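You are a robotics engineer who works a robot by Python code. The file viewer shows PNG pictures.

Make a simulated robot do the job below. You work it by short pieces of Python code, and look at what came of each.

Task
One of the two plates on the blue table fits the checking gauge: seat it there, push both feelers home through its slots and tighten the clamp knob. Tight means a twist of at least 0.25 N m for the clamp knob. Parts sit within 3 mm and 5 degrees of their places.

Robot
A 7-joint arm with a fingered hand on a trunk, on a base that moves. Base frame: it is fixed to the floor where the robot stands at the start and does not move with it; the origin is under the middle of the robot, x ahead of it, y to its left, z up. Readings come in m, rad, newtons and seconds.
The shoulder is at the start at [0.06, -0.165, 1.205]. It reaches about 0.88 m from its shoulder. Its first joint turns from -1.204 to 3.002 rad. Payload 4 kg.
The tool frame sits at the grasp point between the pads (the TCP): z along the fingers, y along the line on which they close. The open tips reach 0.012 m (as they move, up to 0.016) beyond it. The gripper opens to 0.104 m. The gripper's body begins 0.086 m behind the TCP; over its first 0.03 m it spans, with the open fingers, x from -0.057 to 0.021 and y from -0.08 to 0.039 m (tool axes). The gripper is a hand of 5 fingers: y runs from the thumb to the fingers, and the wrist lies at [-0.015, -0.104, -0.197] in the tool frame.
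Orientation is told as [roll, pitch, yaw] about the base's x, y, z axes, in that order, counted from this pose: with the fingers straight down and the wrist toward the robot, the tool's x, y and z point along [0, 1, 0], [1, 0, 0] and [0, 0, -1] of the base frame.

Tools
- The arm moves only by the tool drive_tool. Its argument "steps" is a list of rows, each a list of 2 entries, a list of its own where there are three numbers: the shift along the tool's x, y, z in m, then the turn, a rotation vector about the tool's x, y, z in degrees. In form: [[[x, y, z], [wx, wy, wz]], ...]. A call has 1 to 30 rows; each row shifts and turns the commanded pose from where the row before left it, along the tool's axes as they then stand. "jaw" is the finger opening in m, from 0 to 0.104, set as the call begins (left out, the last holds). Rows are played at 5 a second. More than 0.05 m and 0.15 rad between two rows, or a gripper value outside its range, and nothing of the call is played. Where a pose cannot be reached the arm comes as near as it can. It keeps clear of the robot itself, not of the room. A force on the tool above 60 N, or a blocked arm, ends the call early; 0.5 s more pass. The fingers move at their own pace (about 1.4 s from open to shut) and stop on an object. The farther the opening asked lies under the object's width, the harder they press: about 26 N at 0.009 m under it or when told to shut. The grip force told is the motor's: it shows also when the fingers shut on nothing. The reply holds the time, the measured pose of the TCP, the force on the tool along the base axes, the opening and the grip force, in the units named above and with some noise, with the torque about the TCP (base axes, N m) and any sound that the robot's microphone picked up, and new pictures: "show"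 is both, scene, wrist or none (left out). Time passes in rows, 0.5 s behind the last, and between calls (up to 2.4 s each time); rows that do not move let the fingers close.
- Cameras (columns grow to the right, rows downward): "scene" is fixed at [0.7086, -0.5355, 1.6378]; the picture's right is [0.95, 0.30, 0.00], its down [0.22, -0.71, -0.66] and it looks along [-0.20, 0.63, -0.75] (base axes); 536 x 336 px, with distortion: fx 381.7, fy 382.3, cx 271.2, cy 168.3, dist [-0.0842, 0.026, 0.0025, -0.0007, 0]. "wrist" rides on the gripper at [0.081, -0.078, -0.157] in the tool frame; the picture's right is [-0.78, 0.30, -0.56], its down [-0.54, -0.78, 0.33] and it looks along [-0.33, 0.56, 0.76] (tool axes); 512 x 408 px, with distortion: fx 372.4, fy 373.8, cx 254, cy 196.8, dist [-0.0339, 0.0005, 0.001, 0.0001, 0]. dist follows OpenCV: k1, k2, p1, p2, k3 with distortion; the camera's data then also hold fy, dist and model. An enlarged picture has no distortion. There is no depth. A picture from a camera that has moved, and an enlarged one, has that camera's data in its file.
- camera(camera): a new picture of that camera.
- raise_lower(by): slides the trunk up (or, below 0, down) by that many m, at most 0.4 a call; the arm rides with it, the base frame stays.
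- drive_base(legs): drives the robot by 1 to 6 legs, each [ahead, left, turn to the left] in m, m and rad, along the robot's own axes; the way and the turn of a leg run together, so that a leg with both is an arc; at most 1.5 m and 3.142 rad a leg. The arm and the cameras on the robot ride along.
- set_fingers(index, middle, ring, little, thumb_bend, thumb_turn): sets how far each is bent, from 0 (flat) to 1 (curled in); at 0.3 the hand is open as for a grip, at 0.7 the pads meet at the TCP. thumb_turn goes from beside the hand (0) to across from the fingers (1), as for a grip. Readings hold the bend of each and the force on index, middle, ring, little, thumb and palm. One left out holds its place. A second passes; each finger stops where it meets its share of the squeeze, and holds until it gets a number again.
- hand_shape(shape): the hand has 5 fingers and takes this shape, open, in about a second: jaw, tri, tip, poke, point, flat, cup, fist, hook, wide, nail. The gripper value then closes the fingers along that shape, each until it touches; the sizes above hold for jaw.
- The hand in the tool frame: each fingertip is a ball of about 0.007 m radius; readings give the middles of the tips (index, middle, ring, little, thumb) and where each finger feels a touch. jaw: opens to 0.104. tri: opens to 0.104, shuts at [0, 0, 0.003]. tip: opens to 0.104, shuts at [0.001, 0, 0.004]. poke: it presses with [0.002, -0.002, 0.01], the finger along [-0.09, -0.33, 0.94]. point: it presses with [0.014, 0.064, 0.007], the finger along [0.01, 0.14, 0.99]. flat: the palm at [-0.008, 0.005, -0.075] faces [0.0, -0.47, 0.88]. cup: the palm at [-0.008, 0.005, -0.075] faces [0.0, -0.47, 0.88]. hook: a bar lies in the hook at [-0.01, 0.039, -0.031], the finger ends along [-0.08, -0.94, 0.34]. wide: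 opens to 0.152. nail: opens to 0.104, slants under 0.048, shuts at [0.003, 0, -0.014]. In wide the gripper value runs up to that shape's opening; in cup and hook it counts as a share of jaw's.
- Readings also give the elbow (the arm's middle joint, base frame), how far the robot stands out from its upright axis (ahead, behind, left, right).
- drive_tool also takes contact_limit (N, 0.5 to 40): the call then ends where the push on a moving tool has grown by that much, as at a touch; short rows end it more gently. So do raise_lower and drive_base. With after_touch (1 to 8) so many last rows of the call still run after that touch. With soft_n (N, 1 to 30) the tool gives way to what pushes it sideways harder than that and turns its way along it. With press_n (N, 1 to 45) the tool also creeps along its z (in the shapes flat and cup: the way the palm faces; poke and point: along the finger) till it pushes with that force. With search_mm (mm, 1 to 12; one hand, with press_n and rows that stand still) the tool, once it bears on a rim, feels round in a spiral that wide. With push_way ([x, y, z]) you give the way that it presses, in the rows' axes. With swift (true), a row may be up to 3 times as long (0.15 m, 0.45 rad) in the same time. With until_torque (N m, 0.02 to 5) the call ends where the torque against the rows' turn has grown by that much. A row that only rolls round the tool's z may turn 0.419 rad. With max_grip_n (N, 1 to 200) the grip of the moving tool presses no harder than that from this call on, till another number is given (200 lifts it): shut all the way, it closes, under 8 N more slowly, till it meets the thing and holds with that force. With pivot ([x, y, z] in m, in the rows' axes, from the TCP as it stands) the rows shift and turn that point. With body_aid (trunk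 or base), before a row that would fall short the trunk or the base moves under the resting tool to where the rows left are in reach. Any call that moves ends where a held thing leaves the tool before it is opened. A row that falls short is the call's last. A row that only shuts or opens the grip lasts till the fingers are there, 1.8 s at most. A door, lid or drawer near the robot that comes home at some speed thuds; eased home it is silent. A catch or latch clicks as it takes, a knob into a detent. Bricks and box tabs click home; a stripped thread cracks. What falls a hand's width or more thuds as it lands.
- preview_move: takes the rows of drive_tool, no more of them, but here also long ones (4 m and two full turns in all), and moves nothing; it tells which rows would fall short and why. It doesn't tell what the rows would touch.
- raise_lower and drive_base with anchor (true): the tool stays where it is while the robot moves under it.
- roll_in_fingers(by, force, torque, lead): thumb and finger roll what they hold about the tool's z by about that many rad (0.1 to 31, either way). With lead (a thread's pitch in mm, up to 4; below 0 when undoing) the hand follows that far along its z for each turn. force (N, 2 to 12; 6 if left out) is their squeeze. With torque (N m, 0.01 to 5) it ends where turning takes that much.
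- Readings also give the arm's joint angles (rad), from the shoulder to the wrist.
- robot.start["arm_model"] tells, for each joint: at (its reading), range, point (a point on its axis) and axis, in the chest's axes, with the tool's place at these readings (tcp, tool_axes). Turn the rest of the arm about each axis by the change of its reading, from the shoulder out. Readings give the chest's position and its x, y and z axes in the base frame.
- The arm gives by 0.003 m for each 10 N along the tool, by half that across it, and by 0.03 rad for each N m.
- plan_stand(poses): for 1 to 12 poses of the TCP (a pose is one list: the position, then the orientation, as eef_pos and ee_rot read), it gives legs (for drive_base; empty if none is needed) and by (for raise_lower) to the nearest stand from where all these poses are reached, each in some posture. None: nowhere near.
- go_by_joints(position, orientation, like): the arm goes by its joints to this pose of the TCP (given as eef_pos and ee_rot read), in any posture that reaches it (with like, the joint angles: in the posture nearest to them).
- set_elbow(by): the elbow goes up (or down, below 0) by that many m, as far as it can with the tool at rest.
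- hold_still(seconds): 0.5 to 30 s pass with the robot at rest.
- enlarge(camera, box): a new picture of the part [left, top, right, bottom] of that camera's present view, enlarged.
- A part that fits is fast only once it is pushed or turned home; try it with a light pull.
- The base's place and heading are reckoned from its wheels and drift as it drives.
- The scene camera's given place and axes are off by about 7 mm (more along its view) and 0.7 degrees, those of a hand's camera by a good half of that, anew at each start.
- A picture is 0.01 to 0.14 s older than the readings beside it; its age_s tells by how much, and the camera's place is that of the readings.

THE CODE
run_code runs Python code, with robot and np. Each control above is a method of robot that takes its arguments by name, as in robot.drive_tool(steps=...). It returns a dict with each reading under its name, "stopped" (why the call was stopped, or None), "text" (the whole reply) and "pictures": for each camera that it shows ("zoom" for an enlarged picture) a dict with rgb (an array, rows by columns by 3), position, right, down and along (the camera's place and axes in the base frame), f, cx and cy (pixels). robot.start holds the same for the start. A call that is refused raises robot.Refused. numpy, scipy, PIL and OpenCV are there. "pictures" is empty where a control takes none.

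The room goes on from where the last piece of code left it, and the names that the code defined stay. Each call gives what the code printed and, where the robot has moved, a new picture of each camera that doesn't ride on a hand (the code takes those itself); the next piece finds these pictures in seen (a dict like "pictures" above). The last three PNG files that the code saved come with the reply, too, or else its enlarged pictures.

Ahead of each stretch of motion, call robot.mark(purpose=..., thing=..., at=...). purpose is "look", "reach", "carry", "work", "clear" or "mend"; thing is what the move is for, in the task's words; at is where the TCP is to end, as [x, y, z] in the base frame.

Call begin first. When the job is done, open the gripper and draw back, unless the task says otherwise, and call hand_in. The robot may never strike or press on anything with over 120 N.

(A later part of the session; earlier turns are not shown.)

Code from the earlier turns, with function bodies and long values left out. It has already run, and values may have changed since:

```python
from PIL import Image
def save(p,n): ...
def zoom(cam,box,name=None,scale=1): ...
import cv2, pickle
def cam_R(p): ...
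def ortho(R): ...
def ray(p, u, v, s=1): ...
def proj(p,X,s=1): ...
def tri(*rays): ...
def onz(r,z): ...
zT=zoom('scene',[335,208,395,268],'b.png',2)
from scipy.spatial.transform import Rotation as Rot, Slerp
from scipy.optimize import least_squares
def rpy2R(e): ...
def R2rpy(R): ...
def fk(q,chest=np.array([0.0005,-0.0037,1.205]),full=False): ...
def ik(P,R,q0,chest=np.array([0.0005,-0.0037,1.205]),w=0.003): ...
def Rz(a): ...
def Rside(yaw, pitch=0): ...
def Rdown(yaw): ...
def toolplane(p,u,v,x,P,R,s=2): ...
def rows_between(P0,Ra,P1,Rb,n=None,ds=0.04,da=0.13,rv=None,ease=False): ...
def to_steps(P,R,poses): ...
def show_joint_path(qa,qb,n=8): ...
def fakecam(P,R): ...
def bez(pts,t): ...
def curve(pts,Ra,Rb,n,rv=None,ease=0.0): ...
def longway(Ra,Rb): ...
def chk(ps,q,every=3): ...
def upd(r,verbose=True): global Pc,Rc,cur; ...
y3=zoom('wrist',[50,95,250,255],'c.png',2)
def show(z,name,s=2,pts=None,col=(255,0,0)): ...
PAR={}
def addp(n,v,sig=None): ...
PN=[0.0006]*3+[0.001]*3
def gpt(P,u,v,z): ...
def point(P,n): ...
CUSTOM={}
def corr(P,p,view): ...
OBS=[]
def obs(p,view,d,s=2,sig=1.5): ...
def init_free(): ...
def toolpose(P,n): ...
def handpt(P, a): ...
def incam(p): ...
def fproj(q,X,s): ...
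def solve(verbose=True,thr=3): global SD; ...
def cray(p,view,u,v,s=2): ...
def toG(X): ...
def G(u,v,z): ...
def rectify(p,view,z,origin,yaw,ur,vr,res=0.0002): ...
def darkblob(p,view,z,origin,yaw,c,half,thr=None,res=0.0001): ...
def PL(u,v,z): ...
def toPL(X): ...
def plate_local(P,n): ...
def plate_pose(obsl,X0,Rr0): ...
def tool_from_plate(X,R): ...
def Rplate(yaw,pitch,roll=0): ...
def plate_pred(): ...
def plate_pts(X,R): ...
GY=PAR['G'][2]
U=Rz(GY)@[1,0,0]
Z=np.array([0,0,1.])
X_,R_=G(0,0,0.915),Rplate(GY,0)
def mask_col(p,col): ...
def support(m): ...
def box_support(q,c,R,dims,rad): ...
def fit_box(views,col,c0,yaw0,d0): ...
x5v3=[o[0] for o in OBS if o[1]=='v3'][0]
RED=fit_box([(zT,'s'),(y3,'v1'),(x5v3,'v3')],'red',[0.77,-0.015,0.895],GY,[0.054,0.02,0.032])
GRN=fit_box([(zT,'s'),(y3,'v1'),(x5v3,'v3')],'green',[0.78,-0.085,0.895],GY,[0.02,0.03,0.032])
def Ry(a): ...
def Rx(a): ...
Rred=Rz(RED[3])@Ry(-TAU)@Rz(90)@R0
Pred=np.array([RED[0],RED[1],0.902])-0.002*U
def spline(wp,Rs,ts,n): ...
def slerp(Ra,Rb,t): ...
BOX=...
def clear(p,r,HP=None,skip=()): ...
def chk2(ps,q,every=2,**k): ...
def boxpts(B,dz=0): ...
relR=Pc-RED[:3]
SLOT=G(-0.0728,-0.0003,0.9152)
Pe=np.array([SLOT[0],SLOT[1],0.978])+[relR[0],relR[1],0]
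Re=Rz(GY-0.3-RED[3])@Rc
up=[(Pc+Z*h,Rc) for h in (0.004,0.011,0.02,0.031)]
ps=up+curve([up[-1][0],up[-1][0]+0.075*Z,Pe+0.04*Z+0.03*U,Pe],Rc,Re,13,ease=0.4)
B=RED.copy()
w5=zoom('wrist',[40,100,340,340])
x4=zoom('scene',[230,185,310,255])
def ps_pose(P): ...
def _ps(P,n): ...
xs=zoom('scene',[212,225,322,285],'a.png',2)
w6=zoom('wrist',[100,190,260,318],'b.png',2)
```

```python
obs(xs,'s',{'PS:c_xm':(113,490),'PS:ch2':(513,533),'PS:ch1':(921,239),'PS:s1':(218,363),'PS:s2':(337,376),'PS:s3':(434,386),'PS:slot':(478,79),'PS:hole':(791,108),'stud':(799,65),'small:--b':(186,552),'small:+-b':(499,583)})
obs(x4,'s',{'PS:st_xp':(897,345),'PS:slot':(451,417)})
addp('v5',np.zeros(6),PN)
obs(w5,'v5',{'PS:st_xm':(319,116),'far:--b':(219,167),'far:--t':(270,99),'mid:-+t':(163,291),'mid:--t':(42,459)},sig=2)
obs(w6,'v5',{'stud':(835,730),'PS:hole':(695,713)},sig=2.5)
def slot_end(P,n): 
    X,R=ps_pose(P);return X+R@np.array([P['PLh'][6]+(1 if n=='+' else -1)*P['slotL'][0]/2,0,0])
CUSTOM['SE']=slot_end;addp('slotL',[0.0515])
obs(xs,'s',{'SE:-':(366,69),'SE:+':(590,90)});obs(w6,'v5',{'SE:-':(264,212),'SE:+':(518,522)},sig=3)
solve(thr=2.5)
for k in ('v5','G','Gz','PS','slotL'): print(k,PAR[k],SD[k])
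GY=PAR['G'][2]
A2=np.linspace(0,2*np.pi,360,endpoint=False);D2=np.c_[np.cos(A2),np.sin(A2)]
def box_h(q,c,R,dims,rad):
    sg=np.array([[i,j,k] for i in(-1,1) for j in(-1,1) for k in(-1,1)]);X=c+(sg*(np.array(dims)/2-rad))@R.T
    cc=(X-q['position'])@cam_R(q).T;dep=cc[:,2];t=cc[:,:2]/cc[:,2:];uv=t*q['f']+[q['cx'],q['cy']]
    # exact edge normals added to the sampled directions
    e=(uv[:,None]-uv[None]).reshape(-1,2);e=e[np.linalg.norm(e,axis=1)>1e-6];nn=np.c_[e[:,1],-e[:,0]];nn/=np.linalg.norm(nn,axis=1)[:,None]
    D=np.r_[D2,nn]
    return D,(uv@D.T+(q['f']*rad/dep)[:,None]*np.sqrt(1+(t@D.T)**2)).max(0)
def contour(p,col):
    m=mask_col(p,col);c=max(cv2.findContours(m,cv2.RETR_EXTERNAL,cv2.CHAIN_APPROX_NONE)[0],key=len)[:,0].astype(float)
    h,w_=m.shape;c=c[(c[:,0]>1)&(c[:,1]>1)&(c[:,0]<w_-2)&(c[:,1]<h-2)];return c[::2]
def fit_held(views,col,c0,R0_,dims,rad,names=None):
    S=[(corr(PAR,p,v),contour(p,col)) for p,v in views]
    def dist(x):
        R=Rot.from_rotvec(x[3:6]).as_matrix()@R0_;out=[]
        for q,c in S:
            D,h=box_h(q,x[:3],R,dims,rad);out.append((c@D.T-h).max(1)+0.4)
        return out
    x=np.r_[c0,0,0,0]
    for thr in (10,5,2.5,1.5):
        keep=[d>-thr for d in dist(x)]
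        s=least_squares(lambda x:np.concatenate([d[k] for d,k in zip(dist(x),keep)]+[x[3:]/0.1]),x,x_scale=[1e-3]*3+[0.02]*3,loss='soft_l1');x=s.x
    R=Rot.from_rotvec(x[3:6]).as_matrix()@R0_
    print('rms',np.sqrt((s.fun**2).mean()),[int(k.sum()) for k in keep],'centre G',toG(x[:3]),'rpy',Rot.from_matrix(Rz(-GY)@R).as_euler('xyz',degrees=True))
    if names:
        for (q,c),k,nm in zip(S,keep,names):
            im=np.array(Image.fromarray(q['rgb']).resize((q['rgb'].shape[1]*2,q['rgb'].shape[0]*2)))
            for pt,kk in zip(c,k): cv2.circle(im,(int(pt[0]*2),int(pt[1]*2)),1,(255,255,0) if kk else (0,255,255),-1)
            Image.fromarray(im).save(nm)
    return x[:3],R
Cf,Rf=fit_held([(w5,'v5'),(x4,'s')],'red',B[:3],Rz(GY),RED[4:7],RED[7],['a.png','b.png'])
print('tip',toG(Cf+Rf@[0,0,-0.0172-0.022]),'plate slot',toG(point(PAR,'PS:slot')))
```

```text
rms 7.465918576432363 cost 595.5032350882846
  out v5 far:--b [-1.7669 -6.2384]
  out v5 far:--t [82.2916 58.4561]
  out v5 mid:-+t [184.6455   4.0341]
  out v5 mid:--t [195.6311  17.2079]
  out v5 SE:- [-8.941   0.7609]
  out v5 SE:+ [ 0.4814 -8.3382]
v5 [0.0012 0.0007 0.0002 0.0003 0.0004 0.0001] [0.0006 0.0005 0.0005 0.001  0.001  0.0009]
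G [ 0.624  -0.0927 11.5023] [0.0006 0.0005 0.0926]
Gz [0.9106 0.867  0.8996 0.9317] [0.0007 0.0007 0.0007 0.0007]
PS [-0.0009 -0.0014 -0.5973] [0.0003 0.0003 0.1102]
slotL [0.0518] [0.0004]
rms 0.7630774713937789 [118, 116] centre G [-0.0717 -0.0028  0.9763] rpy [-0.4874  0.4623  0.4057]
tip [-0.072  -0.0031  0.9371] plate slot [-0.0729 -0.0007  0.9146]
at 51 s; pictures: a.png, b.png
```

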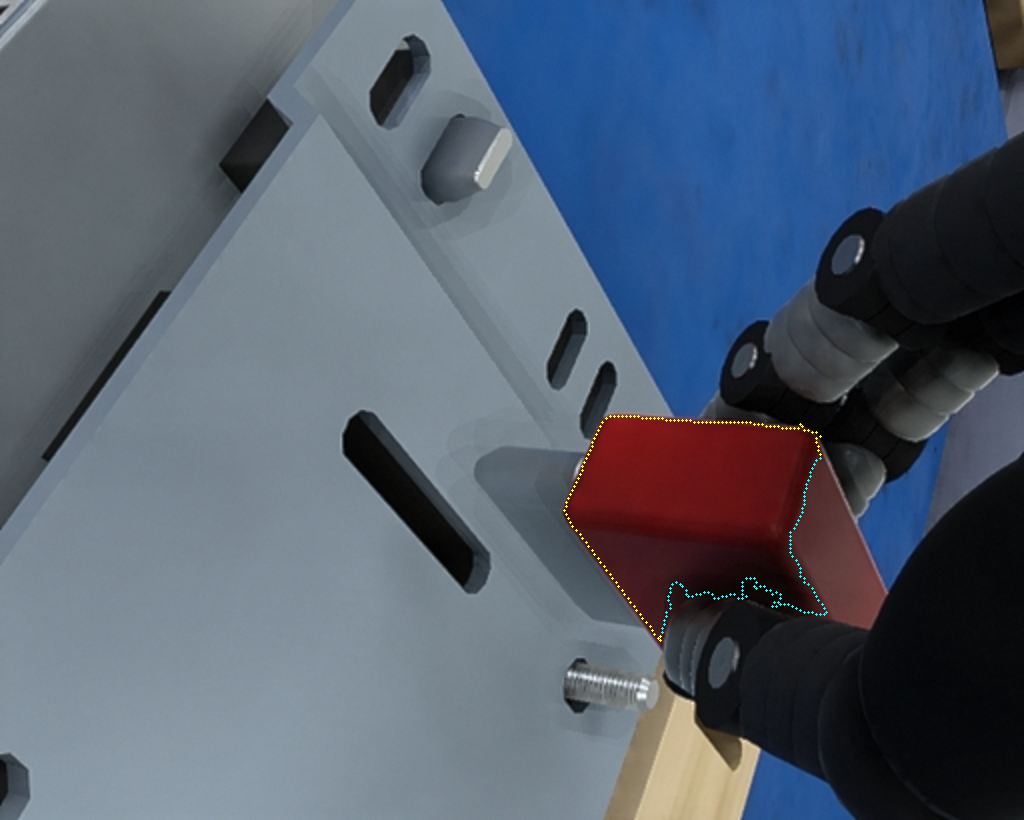

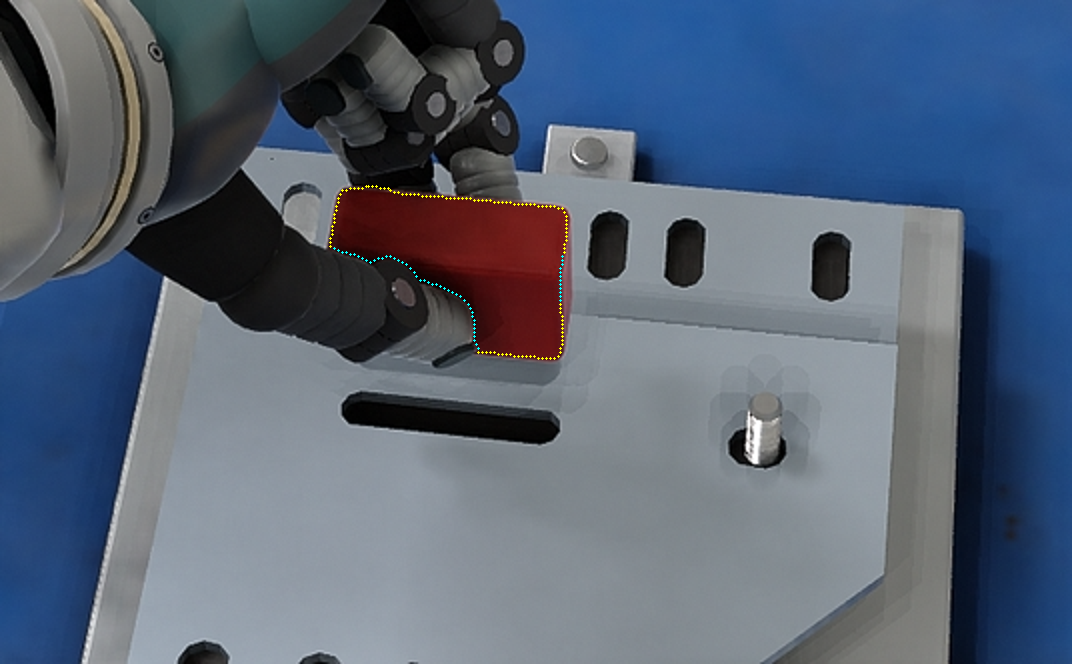

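```python
OBS[:]=[o for o in OBS if not(o[1]=='v5' and o[2] in('far:--t','mid:-+t','mid:--t'))]
obs(w5,'v5',{'mid:-+b':(163,291),'mid:--b':(42,459)},sig=2)
solve(thr=2.5)
for k in ('v5','G','Gz','PS','slotL'): print(k,PAR[k],SD[k])
GY=PAR['G'][2]
def mask_col(p,col):
    a=cv2.GaussianBlur(p['rgb'].astype(np.float32),(0,0),0.6);r,g,b=a[...,0],a[...,1],a[...,2]
    m=((r>1.6*g+4)&(r>1.3*b+3)) if col=='red' else ((g>1.25*r+4)&(g>1.12*b))
    m=cv2.morphologyEx(m.astype(np.uint8),cv2.MORPH_OPEN,np.ones((3,3),np.uint8))
    n,lab,st_,ce=cv2.connectedComponentsWithStats(m);k=1+st_[1:,4].argmax()
    return (lab==k).astype(np.uint8)
RED=fit_box([(zT,'s'),(y3,'v1'),(x5v3,'v3')],'red',RED[:3],GY,RED[4:7])
Cf,Rf=fit_held([(w5,'v5'),(x4,'s')],'red',B[:3],Rz(GY),RED[4:7],RED[7],['a.png'])
print('tip',toG(Cf+Rf@[0,0,-0.0172-0.022]),'plate slot',toG(point(PAR,'PS:slot')))
tip=[Cf+Rf@[s*0.024,0,-0.0172-L] for s in(-1,1) for L in(0,0.02,0.024)]
show(corr(PAR,w6,'v5'),'b.png',2,tip+[point(PAR,'SE:-'),point(PAR,'SE:+'),point(PAR,'stud')])
```

```text
rms 0.5135402661601887 cost 60.379601643673574
v5 [ 0.0004  0.0005  0.0002  0.0004 -0.0001  0.    ] [0.0004 0.0005 0.0005 0.001  0.0009 0.0009]
G [ 0.6242 -0.0925 11.5596] [0.0006 0.0005 0.0914]
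Gz [0.9106 0.8669 0.9001 0.9316] [0.0006 0.0007 0.0007 0.0007]
PS [-0.0011 -0.0014 -0.5199] [0.0003 0.0002 0.1089]
slotL [0.052] [0.0004]
red [ 0.7697 -0.014   0.8968 11.6631  0.0519  0.0197  0.0353  0.0028] rms 0.37708076851934963 G [0.1583 0.0478 0.8968]
rms 0.8334252329426407 [130, 121] centre G [-0.072  -0.002   0.9754] rpy [-0.7192  1.8058  1.3775]
tip [-0.0732 -0.0025  0.9362] plate slot [-0.0731 -0.0007  0.9146]
at 51 s; pictures: a.png, b.png
```

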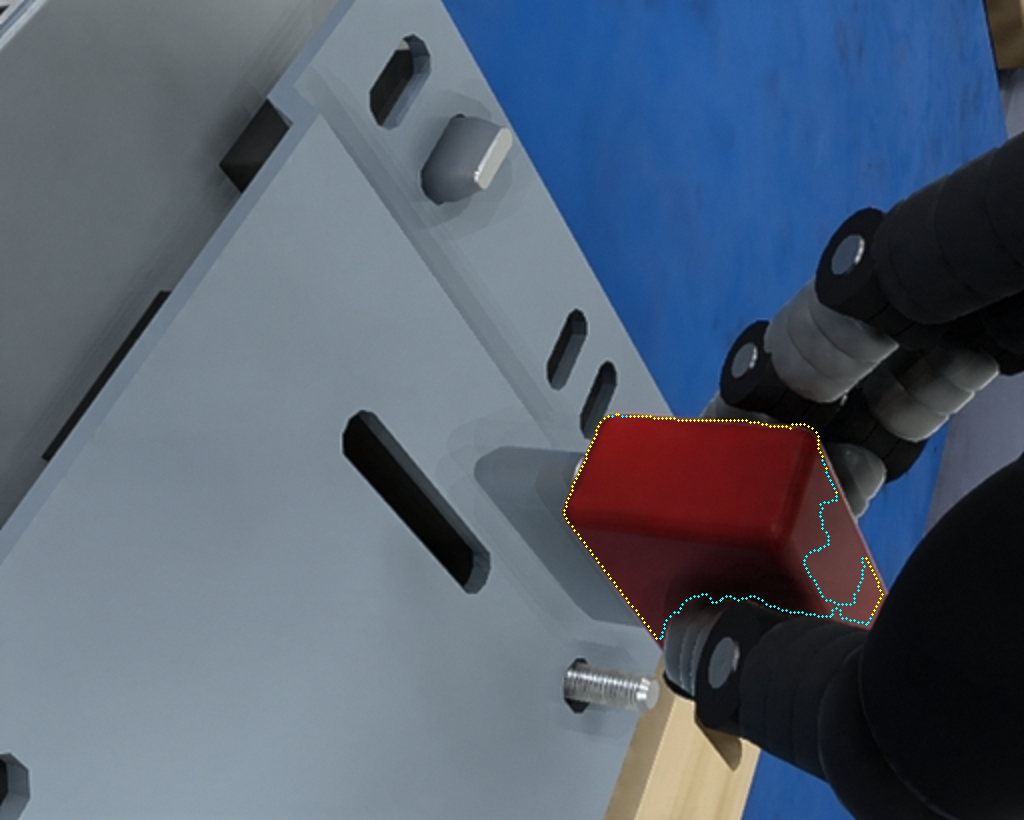

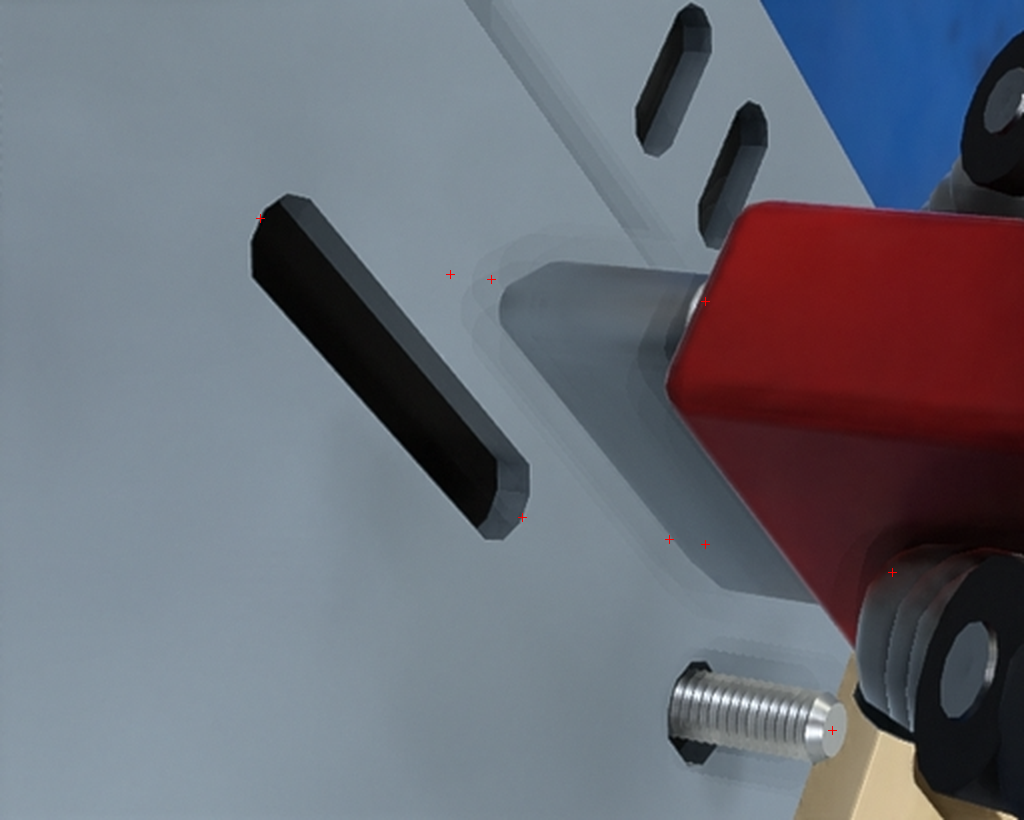

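```python
Cf=G(-0.0718,-0.0024,0.9758);Rf=Rz(GY)@Rot.from_euler('xyz',[-0.6,0.7,0.7],degrees=True).as_matrix()
REL=(Rf.T@(Pc-Cf),Rf.T@Rc)
Rt_=Rz(GY-0.35);Ct=G(-0.0729,-0.0005,0.9146+0.0174)
pl=curve([Cf,Ct+0.034*Z,Ct+0.026*Z],Rf,Rt_,3)+[(Ct+h*Z,Rt_) for h in (0.02,0.015,0.01,0.005,0.0,-0.004)]
ps=[tool_from_plate(*p) for p in pl]
robot.mark(purpose='work',thing='red feeler',at=list(ps[-2][0]))
r=upd(robot.drive_tool(steps=to_steps(Pc,Rc,ps),contact_limit=12))
print(Pc-ps[-2][0],Rot.from_matrix(Rc@ps[-2][1].T).as_rotvec())
w5=zoom('wrist',[100,150,340,342]);show(w5,'a.png',2)
x4=zoom('scene',[230,195,300,250]);show(x4,'b.png',2)
```

```text
clock: 53.1
eef_pos: [0.549, -0.1056, 0.9349]
ee_rot: [-0.646, -0.01, 1.755]
contact_force: [0.2, 1.1, 6.2]
ft_torque: [0.1, 0.05, -0.04]
grip_width: 0.0139
grip_force: 25.5
shape: tri
bend: [0.66, 0.65, 1.0, 1.0, 0.63, 1.0]
finger forces: [13.6, 12.9, 0.0, 0.1, 25.4, 0.1]
fingertips: [[0.0084, 0.0127, 0.0034], [-0.01, 0.0144, 0.0035], [-0.025, -0.004, -0.0658], [-0.0379, -0.0046, -0.0697], [-0.0022, -0.0152, 0.0018]]
touch: [[0.0077, 0.0089, 0.0045], [-0.0098, 0.0089, 0.0041], -, -, [-0.0012, -0.0114, 0.0019]]
joint angles: [0.737, 0.925, -0.808, 1.89, 1.473, -0.918, -1.321]
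elbow: [0.2157, -0.4288, 1.0528]
joints allow a turn about the tool's z of: [2.094, -3.491]
trunk travel left (down, up): [-0.7, 0.21]
robot x, y, heading: [-0.0007, -0.001, -0.0]
stands out: [0.568, 0.24, 0.24, 0.511]
chest position: [0.0017, -0.0036, 1.2053]
chest axes: [[1.0, 0.0001, -0.0016], [-0.0001, 1.0, 0.0026], [0.0016, -0.0026, 1.0]]
[-0.0011 -0.0002  0.0004] [-0.0021 -0.0084 -0.0018]
at 53 s; pictures: scene, a.png, b.png
```

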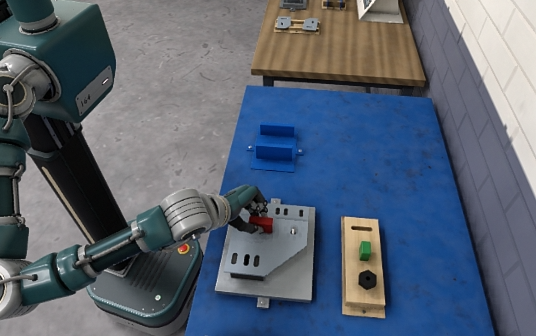

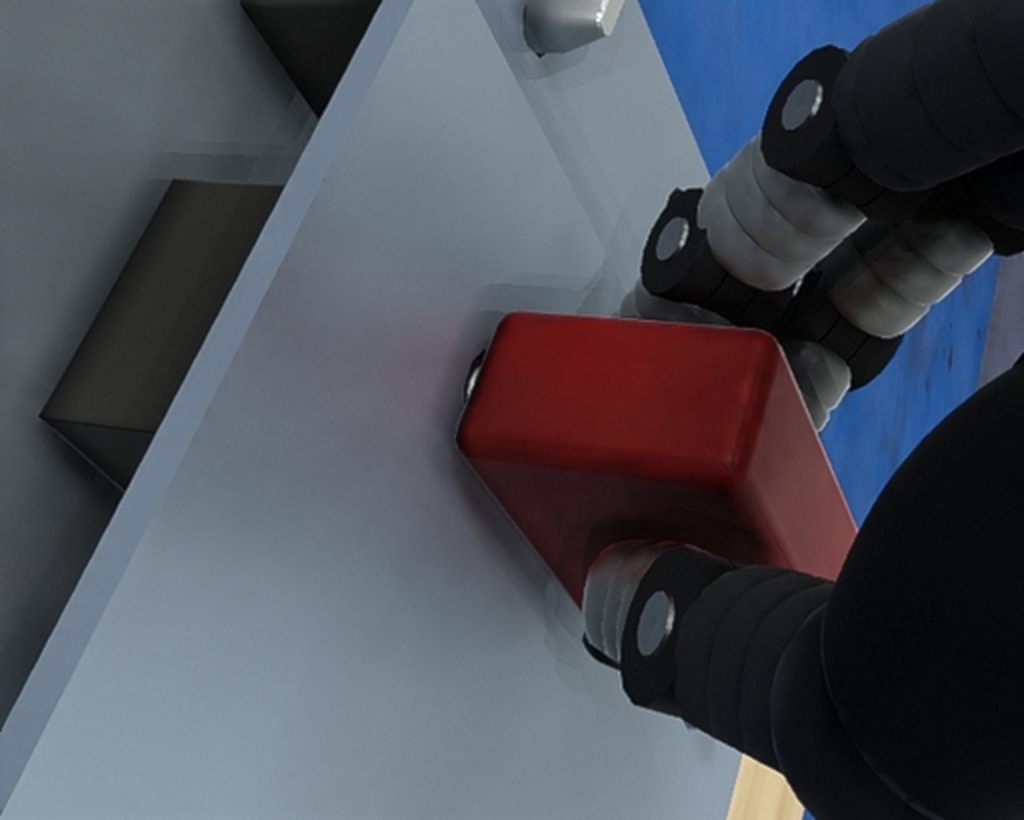

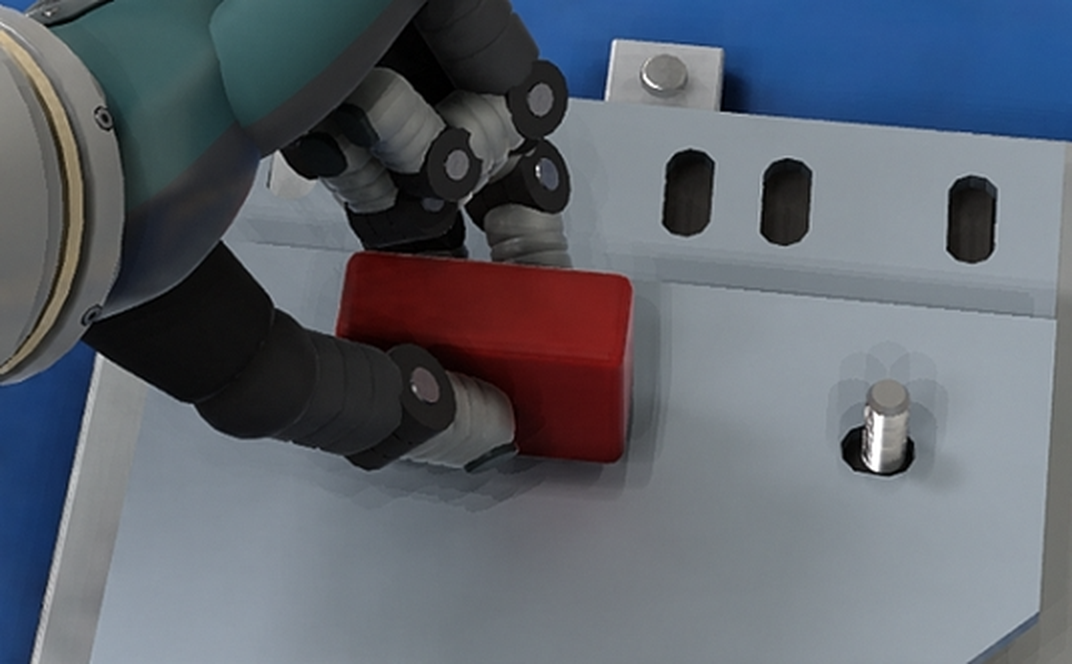

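```python
Cf,Rf=fit_held([(w5,'x'),(x4,'s')],'red',Ct,Rz(GY),RED[4:7],RED[7]);print('above plate',Cf[2]-0.9146,'in tray',RED[2]-PAR['tr--'][2])
z0=Pc[2]
r=upd(robot.drive_tool(steps=to_steps(Pc,Rc,[(Pc-0.0015*Z,Rc),(Pc-0.003*Z,Rc)]),contact_limit=10))
w5b=zoom('wrist',[100,150,340,342]);x4b=zoom('scene',[230,195,300,250])
Cf,Rf=fit_held([(w5b,'x'),(x4b,'s')],'red',Ct,Rz(GY),RED[4:7],RED[7]);print('above plate',Cf[2]-0.9146,Pc[2]-z0)
print('scene diff',np.abs(mask_col(x4b,'red').astype(int)-mask_col(x4,'red')).sum(),np.nonzero(mask_col(x4,'red'))[0].max(),np.nonzero(mask_col(x4b,'red'))[0].max())
w7=zoom('wrist',[190,215,260,271],'a.png',2)
```

```text
rms 0.9235865653609652 [136, 135] centre G [-0.0731 -0.0013  0.9341] rpy [-0.3188  1.5068  0.0798]
above plate 0.01946297536613273 in tray 0.018487565920310423
clock: 53.7
eef_pos: [0.549, -0.1056, 0.9346]
ee_rot: [-0.649, -0.011, 1.752]
contact_force: [0.3, 0.7, 10.0]
ft_torque: [0.08, 0.04, -0.01]
grip_width: 0.0139
grip_force: 25.9
shape: tri
bend: [0.66, 0.65, 1.0, 1.0, 0.63, 1.0]
finger forces: [13.9, 12.9, 0.0, 0.0, 25.8, 0.1]
fingertips: [[0.0084, 0.0127, 0.0034], [-0.0098, 0.0127, 0.0043], [-0.025, -0.004, -0.0658], [-0.0379, -0.0046, -0.0697], [-0.0022, -0.0152, 0.0018]]
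touch: [[0.0083, 0.009, 0.004], [-0.0097, 0.0088, 0.0038], -, -, [-0.0012, -0.0108, 0.0021]]
joint angles: [0.735, 0.925, -0.808, 1.888, 1.473, -0.915, -1.325]
elbow: [0.2147, -0.4303, 1.0509]
joints allow a turn about the tool's z of: [2.094, -3.491]
trunk travel left (down, up): [-0.7, 0.21]
robot x, y, heading: [-0.0007, -0.001, -0.0]
stands out: [0.568, 0.24, 0.24, 0.511]
chest position: [0.0023, -0.0028, 1.2045]
chest axes: [[1.0, 0.0, -0.0011], [0.0, 1.0, 0.0025], [0.0011, -0.0025, 1.0]]
rms 0.7567227778150186 [153, 143] centre G [-0.0732 -0.0007  0.9328] rpy [-0.4827  1.3597  0.8119]
above plate 0.018185689115513326 -0.00029999999999996696
scene diff 75 230 230
at 54 s; pictures: scene, a.png
```

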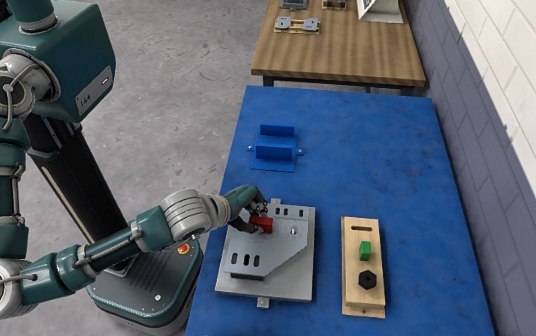

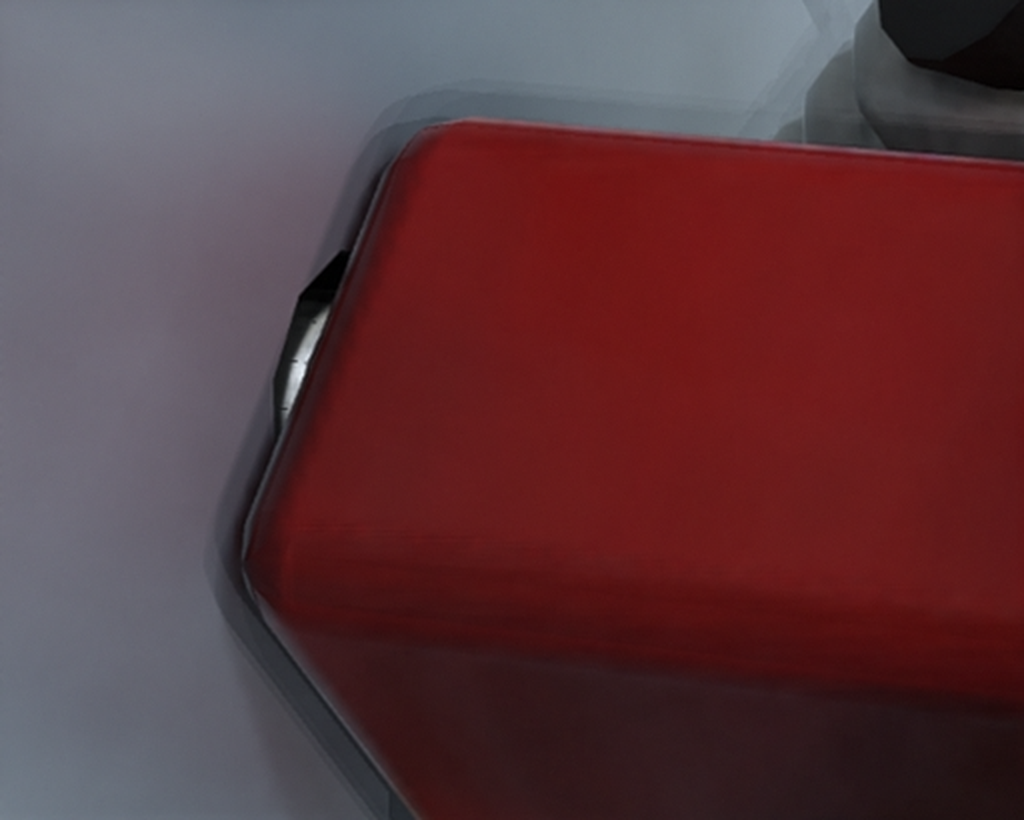

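```python
BOX['red']=([-0.099,-0.011,0.91],[-0.047,0.0095,0.951])
def HPtri(j):
    y=j/2+0.0065
    return np.array([[0.009,y,0.004,0.007],[-0.009,y,0.004,0.007],[0,-y-0.001,0.003,0.009],[0.009,y+0.008,-0.01,0.009],[-0.01,y+0.011,-0.01,0.009],[0.008,0.022+y*0.6,-0.036,0.011],[-0.011,0.028+y*0.6,-0.035,0.01],[0,-y-0.011,-0.017,0.012],[0.005,-y*0.5-0.03,-0.045,0.013],[-0.027,0.015,-0.03,0.011],[-0.027,-0.008,-0.038,0.009],[-0.043,0.005,-0.045,0.01],[0.081,-0.078,-0.157,0.03]])
GRN=fit_box([(zT,'s'),(y3,'v1'),(x5v3,'v3')],'green',GRN[:3],GY,GRN[4:7])
Rgr=Rdown(GRN[3]);Pgr=np.array([GRN[0],GRN[1],0.9045])
P0=Pc.copy();Ppre=Pgr+0.04*Z
first=[(P0+0.003*Z,Rc),(P0+0.006*Z,Rc),(P0+0.014*Z,Rc),(P0+0.026*Z,Rc)]
n=15;ps=[]
for t in np.arange(1,n+1)/n:
    te=0.6*t+0.4*(3*t*t-2*t**3)
    ps.append((bez([first[-1][0],P0+0.10*Z,Ppre+0.075*Z-0.02*U,Ppre],te),slerp(Rc,Rgr,np.clip(te*1.03,0,1))))
qq=chk2(first+ps,np.array(cur['joint angles']),1,HP=HPtri(0.04))
print(clear(Pgr,Rgr,HP=HPtri(0.04)))
st=to_steps(Pc,Rc,first+ps);print(np.array([np.linalg.norm(s[0]) for s in st]),np.array([np.linalg.norm(s[1]) for s in st]))
print(robot.preview_move(steps=to_steps(Pc,Rc,first+ps+[(Pgr,Rgr)]))['text'])
```

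```text
green [ 0.7837 -0.0827  0.897  11.5483  0.0192  0.0306  0.0349  0.0023] rms 0.721009152886577 G [ 0.1583 -0.0223  0.897 ]
0 [-0.0763  0.0023  0.9376] [ 0.7355  0.924  -0.8042  1.8824  1.4834 -0.9142 -1.3309] 0.0 (0.0052, 'red', 2)
1 [-0.0763  0.0023  0.9406] [ 0.7405  0.925  -0.8024  1.8853  1.4851 -0.9192 -1.3262] 0.0 (0.0052, 'red', 2)
2 [-0.0763  0.0023  0.9486] [ 0.7542  0.9276 -0.7976  1.8925  1.4899 -0.9326 -1.3137] 0.0 (0.0052, 'red', 2)
3 [-0.0763  0.0023  0.9606] [ 0.7752  0.9308 -0.7904  1.9021  1.4976 -0.953  -1.2956] 0.0 (0.0068, 'red', 2)
4 [-0.075   0.0021  0.9701] [ 0.7902  0.9308 -0.7855  1.9205  1.4562 -0.9553 -1.1767] 0.0 (0.0123, 'red', 2)
5 [-0.0703  0.0016  0.9801] [ 0.8122  0.9204 -0.7812  1.928   1.4045 -0.9663 -1.0409] 0.0 (0.02, 'red', 2)
6 [-0.0612  0.0005  0.9896] [ 0.8413  0.8963 -0.7791  1.9187  1.3448 -0.9873 -0.897 ] 0.0 (0.028, 'red', 2)
7 [-0.0471 -0.001   0.9979] [ 0.8767  0.8579 -0.7802  1.8884  1.2798 -1.0169 -0.7536] 0.0 (0.0353, 'red', 2)
8 [-0.0283 -0.0032  1.0042] [ 0.9166  0.8063 -0.785   1.8353  1.2121 -1.0511 -0.617 ] 0.0 (0.0414, 'red', 2)
9 [-0.0055 -0.0057  1.008 ] [ 0.9588  0.7444 -0.7931  1.7593  1.144  -1.0847 -0.4913] 0.0 (0.0507, 'red', 2)
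10 [ 0.0201 -0.0085  1.009 ] [ 1.0016  0.6754 -0.8032  1.6622  1.0773 -1.1133 -0.3778] 0.0 (0.0645, 'red', 2)
11 [ 0.047  -0.0115  1.0071] [ 1.0435  0.6023 -0.8139  1.5473  1.0139 -1.1336 -0.2758] 0.0 (0.0675, 'stud', 2)
12 [ 0.0734 -0.0143  1.0025] [ 1.0836  0.528  -0.824   1.4192  0.9552 -1.1445 -0.1837] 0.0 (0.0741, 'plate', 2)
13 [ 0.0977 -0.0169  0.9954] [ 1.1212  0.4549 -0.8325  1.2833  0.9026 -1.1462 -0.1   ] 0.0 (0.0763, 'plate', 2)
14 [ 0.1186 -0.019   0.9864] [ 1.1557  0.3854 -0.839   1.1458  0.857  -1.1403 -0.0231] 0.0 (0.0622, 'green', 0)
15 [ 0.1351 -0.0206  0.976 ] [ 1.1861  0.3218 -0.8437  1.0137  0.819  -1.1293  0.0479] 0.0 (0.051, 'green', 0)
16 [ 0.147  -0.0216  0.9651] [ 1.2115  0.2663 -0.8467  0.8941  0.7883 -1.1161  0.1133] 0.0 (0.0399, 'green', 0)
17 [ 0.1545 -0.0222  0.9543] [ 1.2307  0.2209 -0.8485  0.7936  0.7641 -1.1037  0.1729] 0.0 (0.0307, 'green', 0)
18 [ 0.1583 -0.0223  0.9445] [ 1.2345  0.1977 -0.8497  0.7381  0.7577 -1.0811  0.1806] 0.0 (0.0226, 'green', 2)
(0.0082, 'green', 2)
[0.003  0.003  0.008  0.012  0.0096 0.011  0.0133 0.0164 0.0199 0.0233 0.0258 0.0271 0.027  0.0254 0.0228 0.0196 0.0162 0.0131 0.0105] [0.     0.     0.     0.     4.3938 5.2945 6.0566 6.6801 7.1651 7.5115 7.7194 7.7887 7.7194 7.5115 7.1651 6.6801 6.0566 5.2945 1.556 ]
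every row is in reach
fingertips at the last pose, as now bent (base frame): [[0.794, -0.073, 0.891], [0.798, -0.092, 0.891], [0.785, -0.109, 0.96], [0.787, -0.121, 0.965], [0.769, -0.089, 0.893]]
at 54 s; pictures: scene
```

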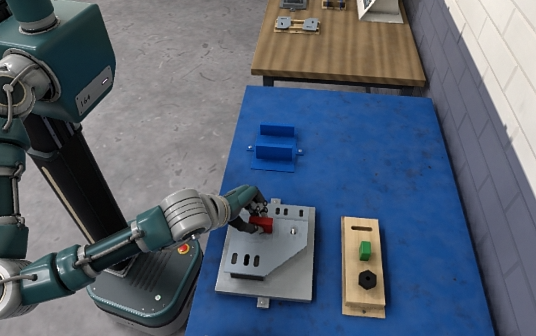

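```python
robot.mark(purpose='clear',thing='red feeler',at=list(first[-1][0]))
r=upd(robot.drive_tool(steps=to_steps(Pc,Rc,first),jaw=0.042),False);print(cur['stopped'],cur['contact_force'],cur['finger forces'],Pc-first[-1][0])
robot.mark(purpose='reach',thing='green feeler',at=list(Pgr))
ps+= [(Pgr+h*Z,Rgr) for h in (0.029,0.018,0.009,0.003,0.0)]
r=upd(robot.drive_tool(steps=to_steps(Pc,Rc,ps)),False);print(cur['stopped'],cur['contact_force'],cur['finger forces'],toG(Pc)-toG(Pgr),Rot.from_matrix(Rc@Rgr.T).as_rotvec())
w5=zoom('wrist',[100,130,350,330]);show(corr(PAR,w5,'x'),'a.png',2,boxpts(GRN))
x4=zoom('scene',[212,195,322,285]);show(x4,'b.png',2)
```

```text
None [0.1, -0.1, 0.3] [0.1, 0.0, 0.1, 0.0, 0.0, 0.0] [-0.0003 -0.0018 -0.0076]
None [0.3, 0.5, 0.3] [0.0, 0.0, 0.1, 0.0, 0.1, 0.0] [-0.001  -0.001   0.0007] [0.0035 0.0028 0.0024]
at 61 s; pictures: scene, a.png, b.png
```

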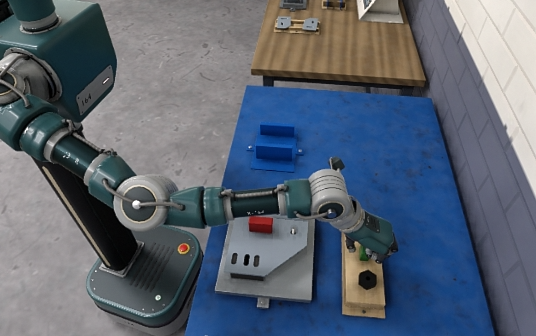

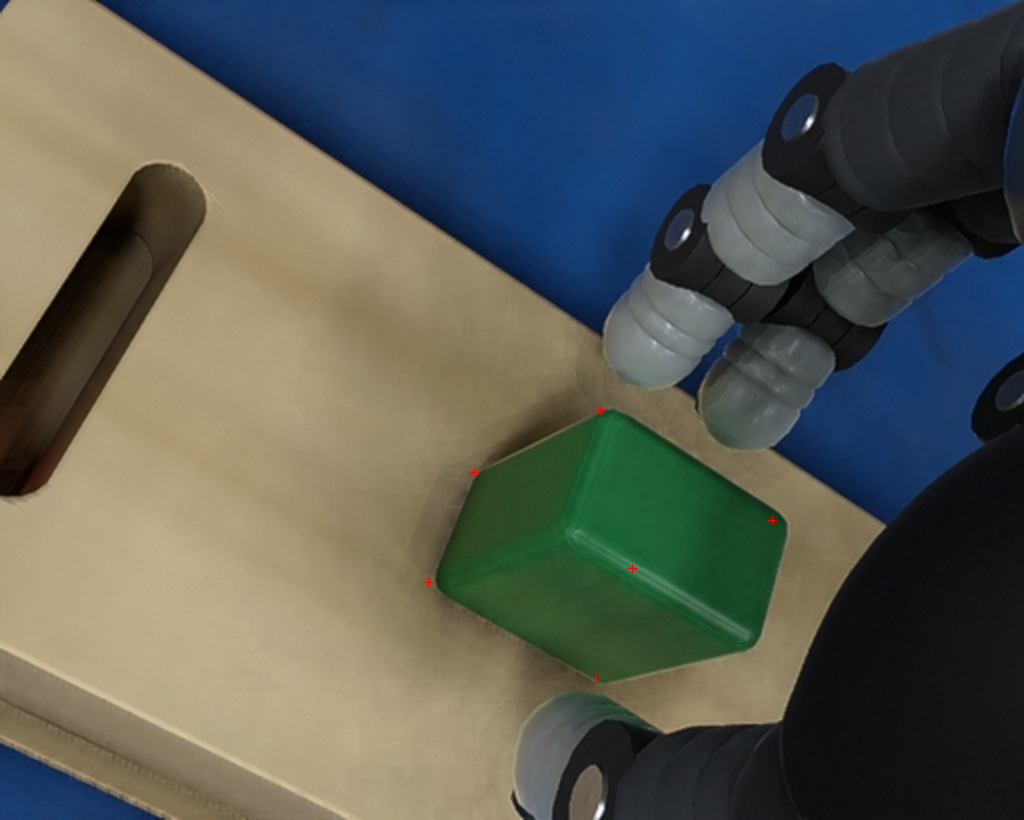

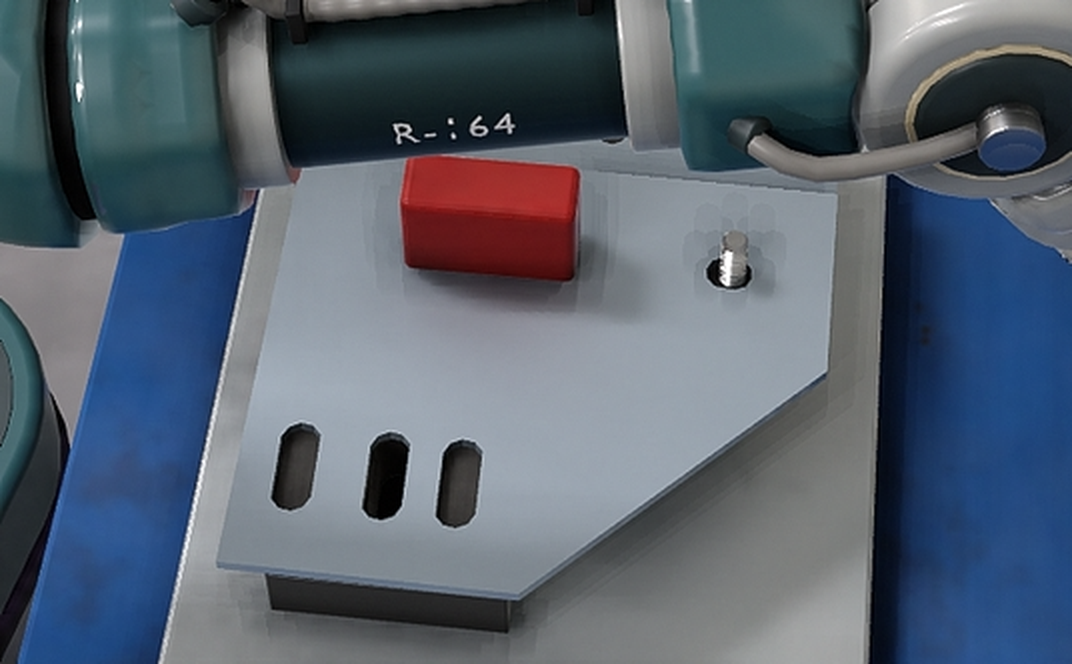

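```python
r=upd(robot.drive_tool(steps=[[[0,0,0],[0,0,0]]],jaw=0.0),False);print(cur['grip_width'],cur['finger forces'],cur['fingertips'],cur['contact_force'])
assert cur['grip_width']>0.009 and cur['finger forces'][4]>15
relG=Pc-GRN[:3]
SL2=G(-0.0936,-0.0786,0.9146)
Pe=np.array([SL2[0]+relG[0],SL2[1]+relG[1],0.974]);Re=Rz(GY-0.3-GRN[3])@Rc
robot.mark(purpose='carry',thing='green feeler',at=list(Pe-0.034*Z))
up=[(Pc+Z*h,Rc) for h in (0.004,0.011,0.02,0.031)]
ps=up+curve([up[-1][0],up[-1][0]+0.07*Z,Pe+0.03*Z+0.03*U,Pe],Rc,Re,13,ease=0.4)
r=upd(robot.drive_tool(steps=to_steps(Pc,Rc,ps)))
print(Pc-Pe,Rot.from_matrix(Rc@Re.T).as_rotvec())
B=GRN.copy();B[:3]=Pc-relG;B[3]=GY-0.3
w5=zoom('wrist',[60,130,340,354]);show(corr(PAR,w5,'x'),'a.png',2,boxpts(B))
x4=zoom('scene',[212,215,302,285]);show(corr(PAR,x4,'s'),'b.png',2,boxpts(B))
w6=robot.camera(camera='wrist')['pictures']['wrist'];show(w6,'c.png',2)
```

```text
0.011 [10.7, 15.3, 0.1, 0.1, 25.0, 0.1] [[0.0097, 0.0117, 0.0047], [-0.0044, 0.0127, 0.0045], [-0.0249, -0.0079, -0.0606], [-0.0365, -0.0076, -0.0654], [0.0006, -0.0161, 0.0029]] [0.0, 0.0, 0.9]
clock: 66.9
eef_pos: [0.5493, -0.1859, 0.9712]
ee_rot: [0.004, 0.003, 0.193]
contact_force: [0.2, 0.5, -0.4]
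ft_torque: [-0.01, -0.02, -0.01]
grip_width: 0.0116
grip_force: 26.5
shape: tri
bend: [0.65, 0.65, 1.0, 1.0, 0.63, 1.0]
finger forces: [12.5, 13.4, 0.1, 0.0, 25.9, 0.0]
fingertips: [[0.0087, 0.0134, 0.0033], [-0.0072, 0.0133, 0.0032], [-0.0254, -0.0041, -0.0664], [-0.0372, -0.0048, -0.0698], [0.0008, -0.0159, 0.0027]]
touch: [[0.0087, 0.0085, 0.0035], [-0.0067, 0.0094, 0.0044], -, -, [0.0004, -0.011, 0.0026]]
joint angles: [0.789, 0.908, -0.686, 1.995, 0.864, -1.401, 0.585]
elbow: [0.2277, -0.4254, 1.0634]
joints allow a turn about the tool's z of: [2.269, -3.491]
trunk travel left (down, up): [-0.7, 0.21]
robot x, y, heading: [-0.0007, -0.001, -0.0]
stands out: [0.603, 0.24, 0.24, 0.509]
chest position: [0.0033, -0.0033, 1.2061]
chest axes: [[1.0, 0.0, -0.0023], [0.0, 1.0, 0.003], [0.0023, -0.003, 1.0]]
[ 0.0008  0.0042 -0.0028] [-0.    -0.    -0.005]
at 67 s; pictures: scene, a.png, b.png, c.png
```

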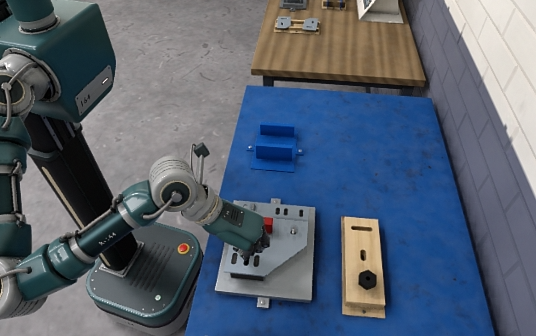

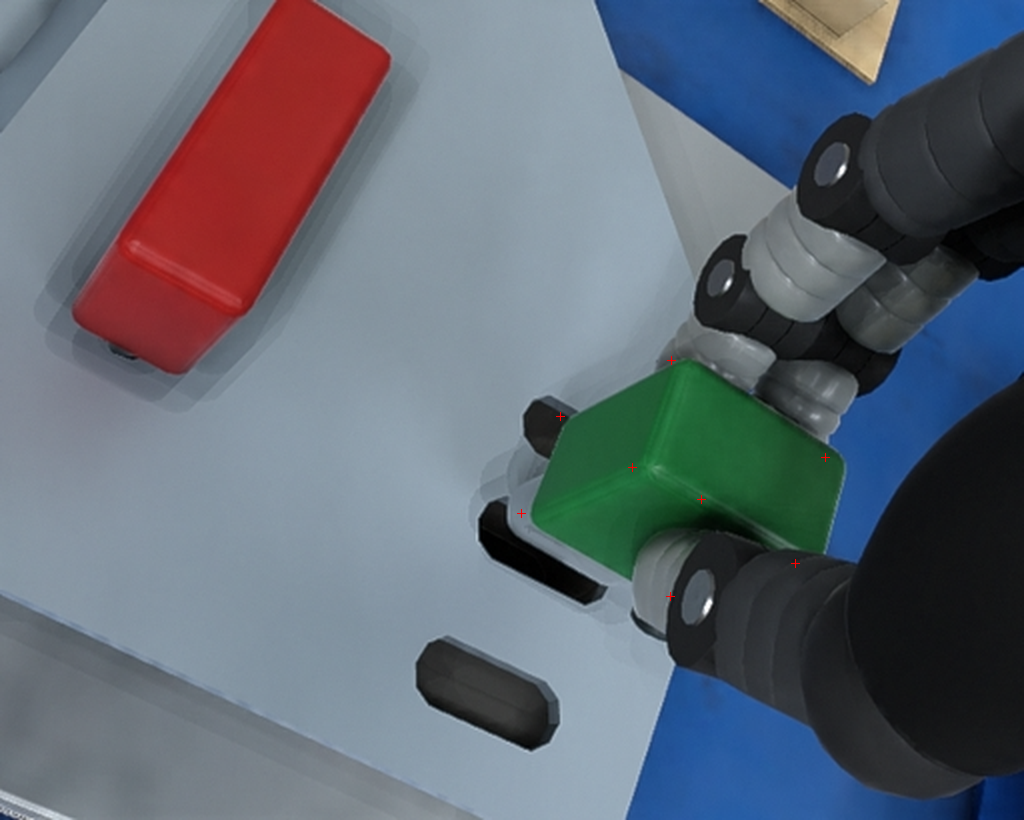

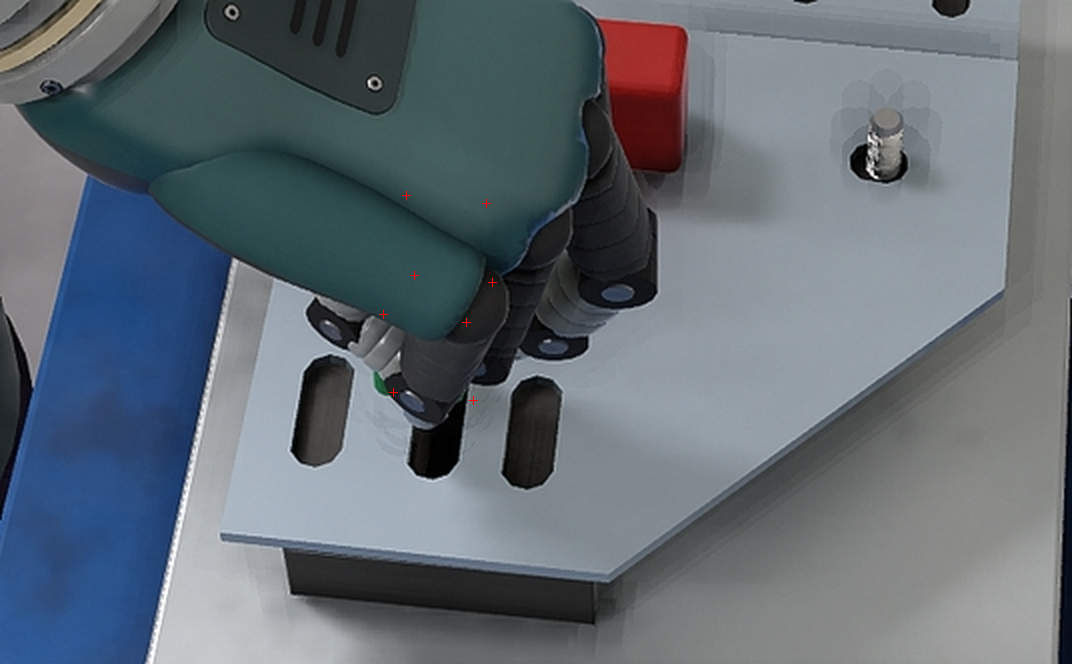

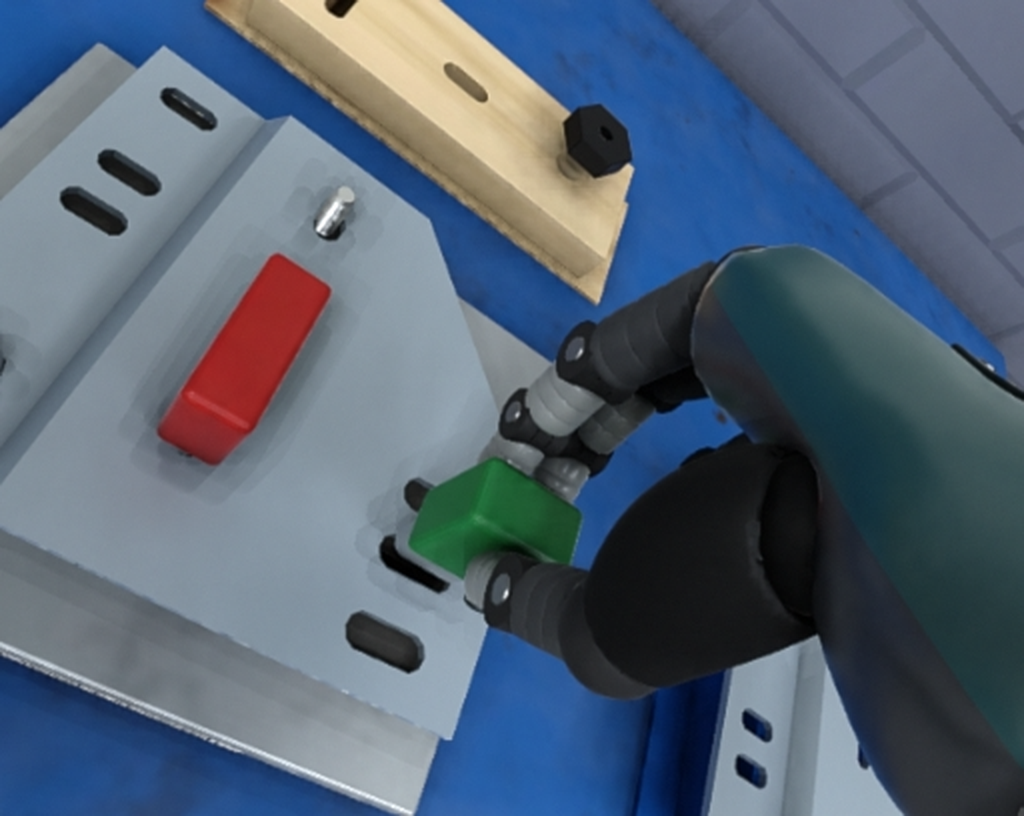

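```python
g1=zoom('wrist',[165,220,305,345],'a.png',2)
g2=zoom('wrist',[60,10,240,154],'b.png',2)
g3=zoom('wrist',[150,290,280,394],'c.png',2)
```

```text
at 67 s; pictures: a.png, b.png, c.png
```

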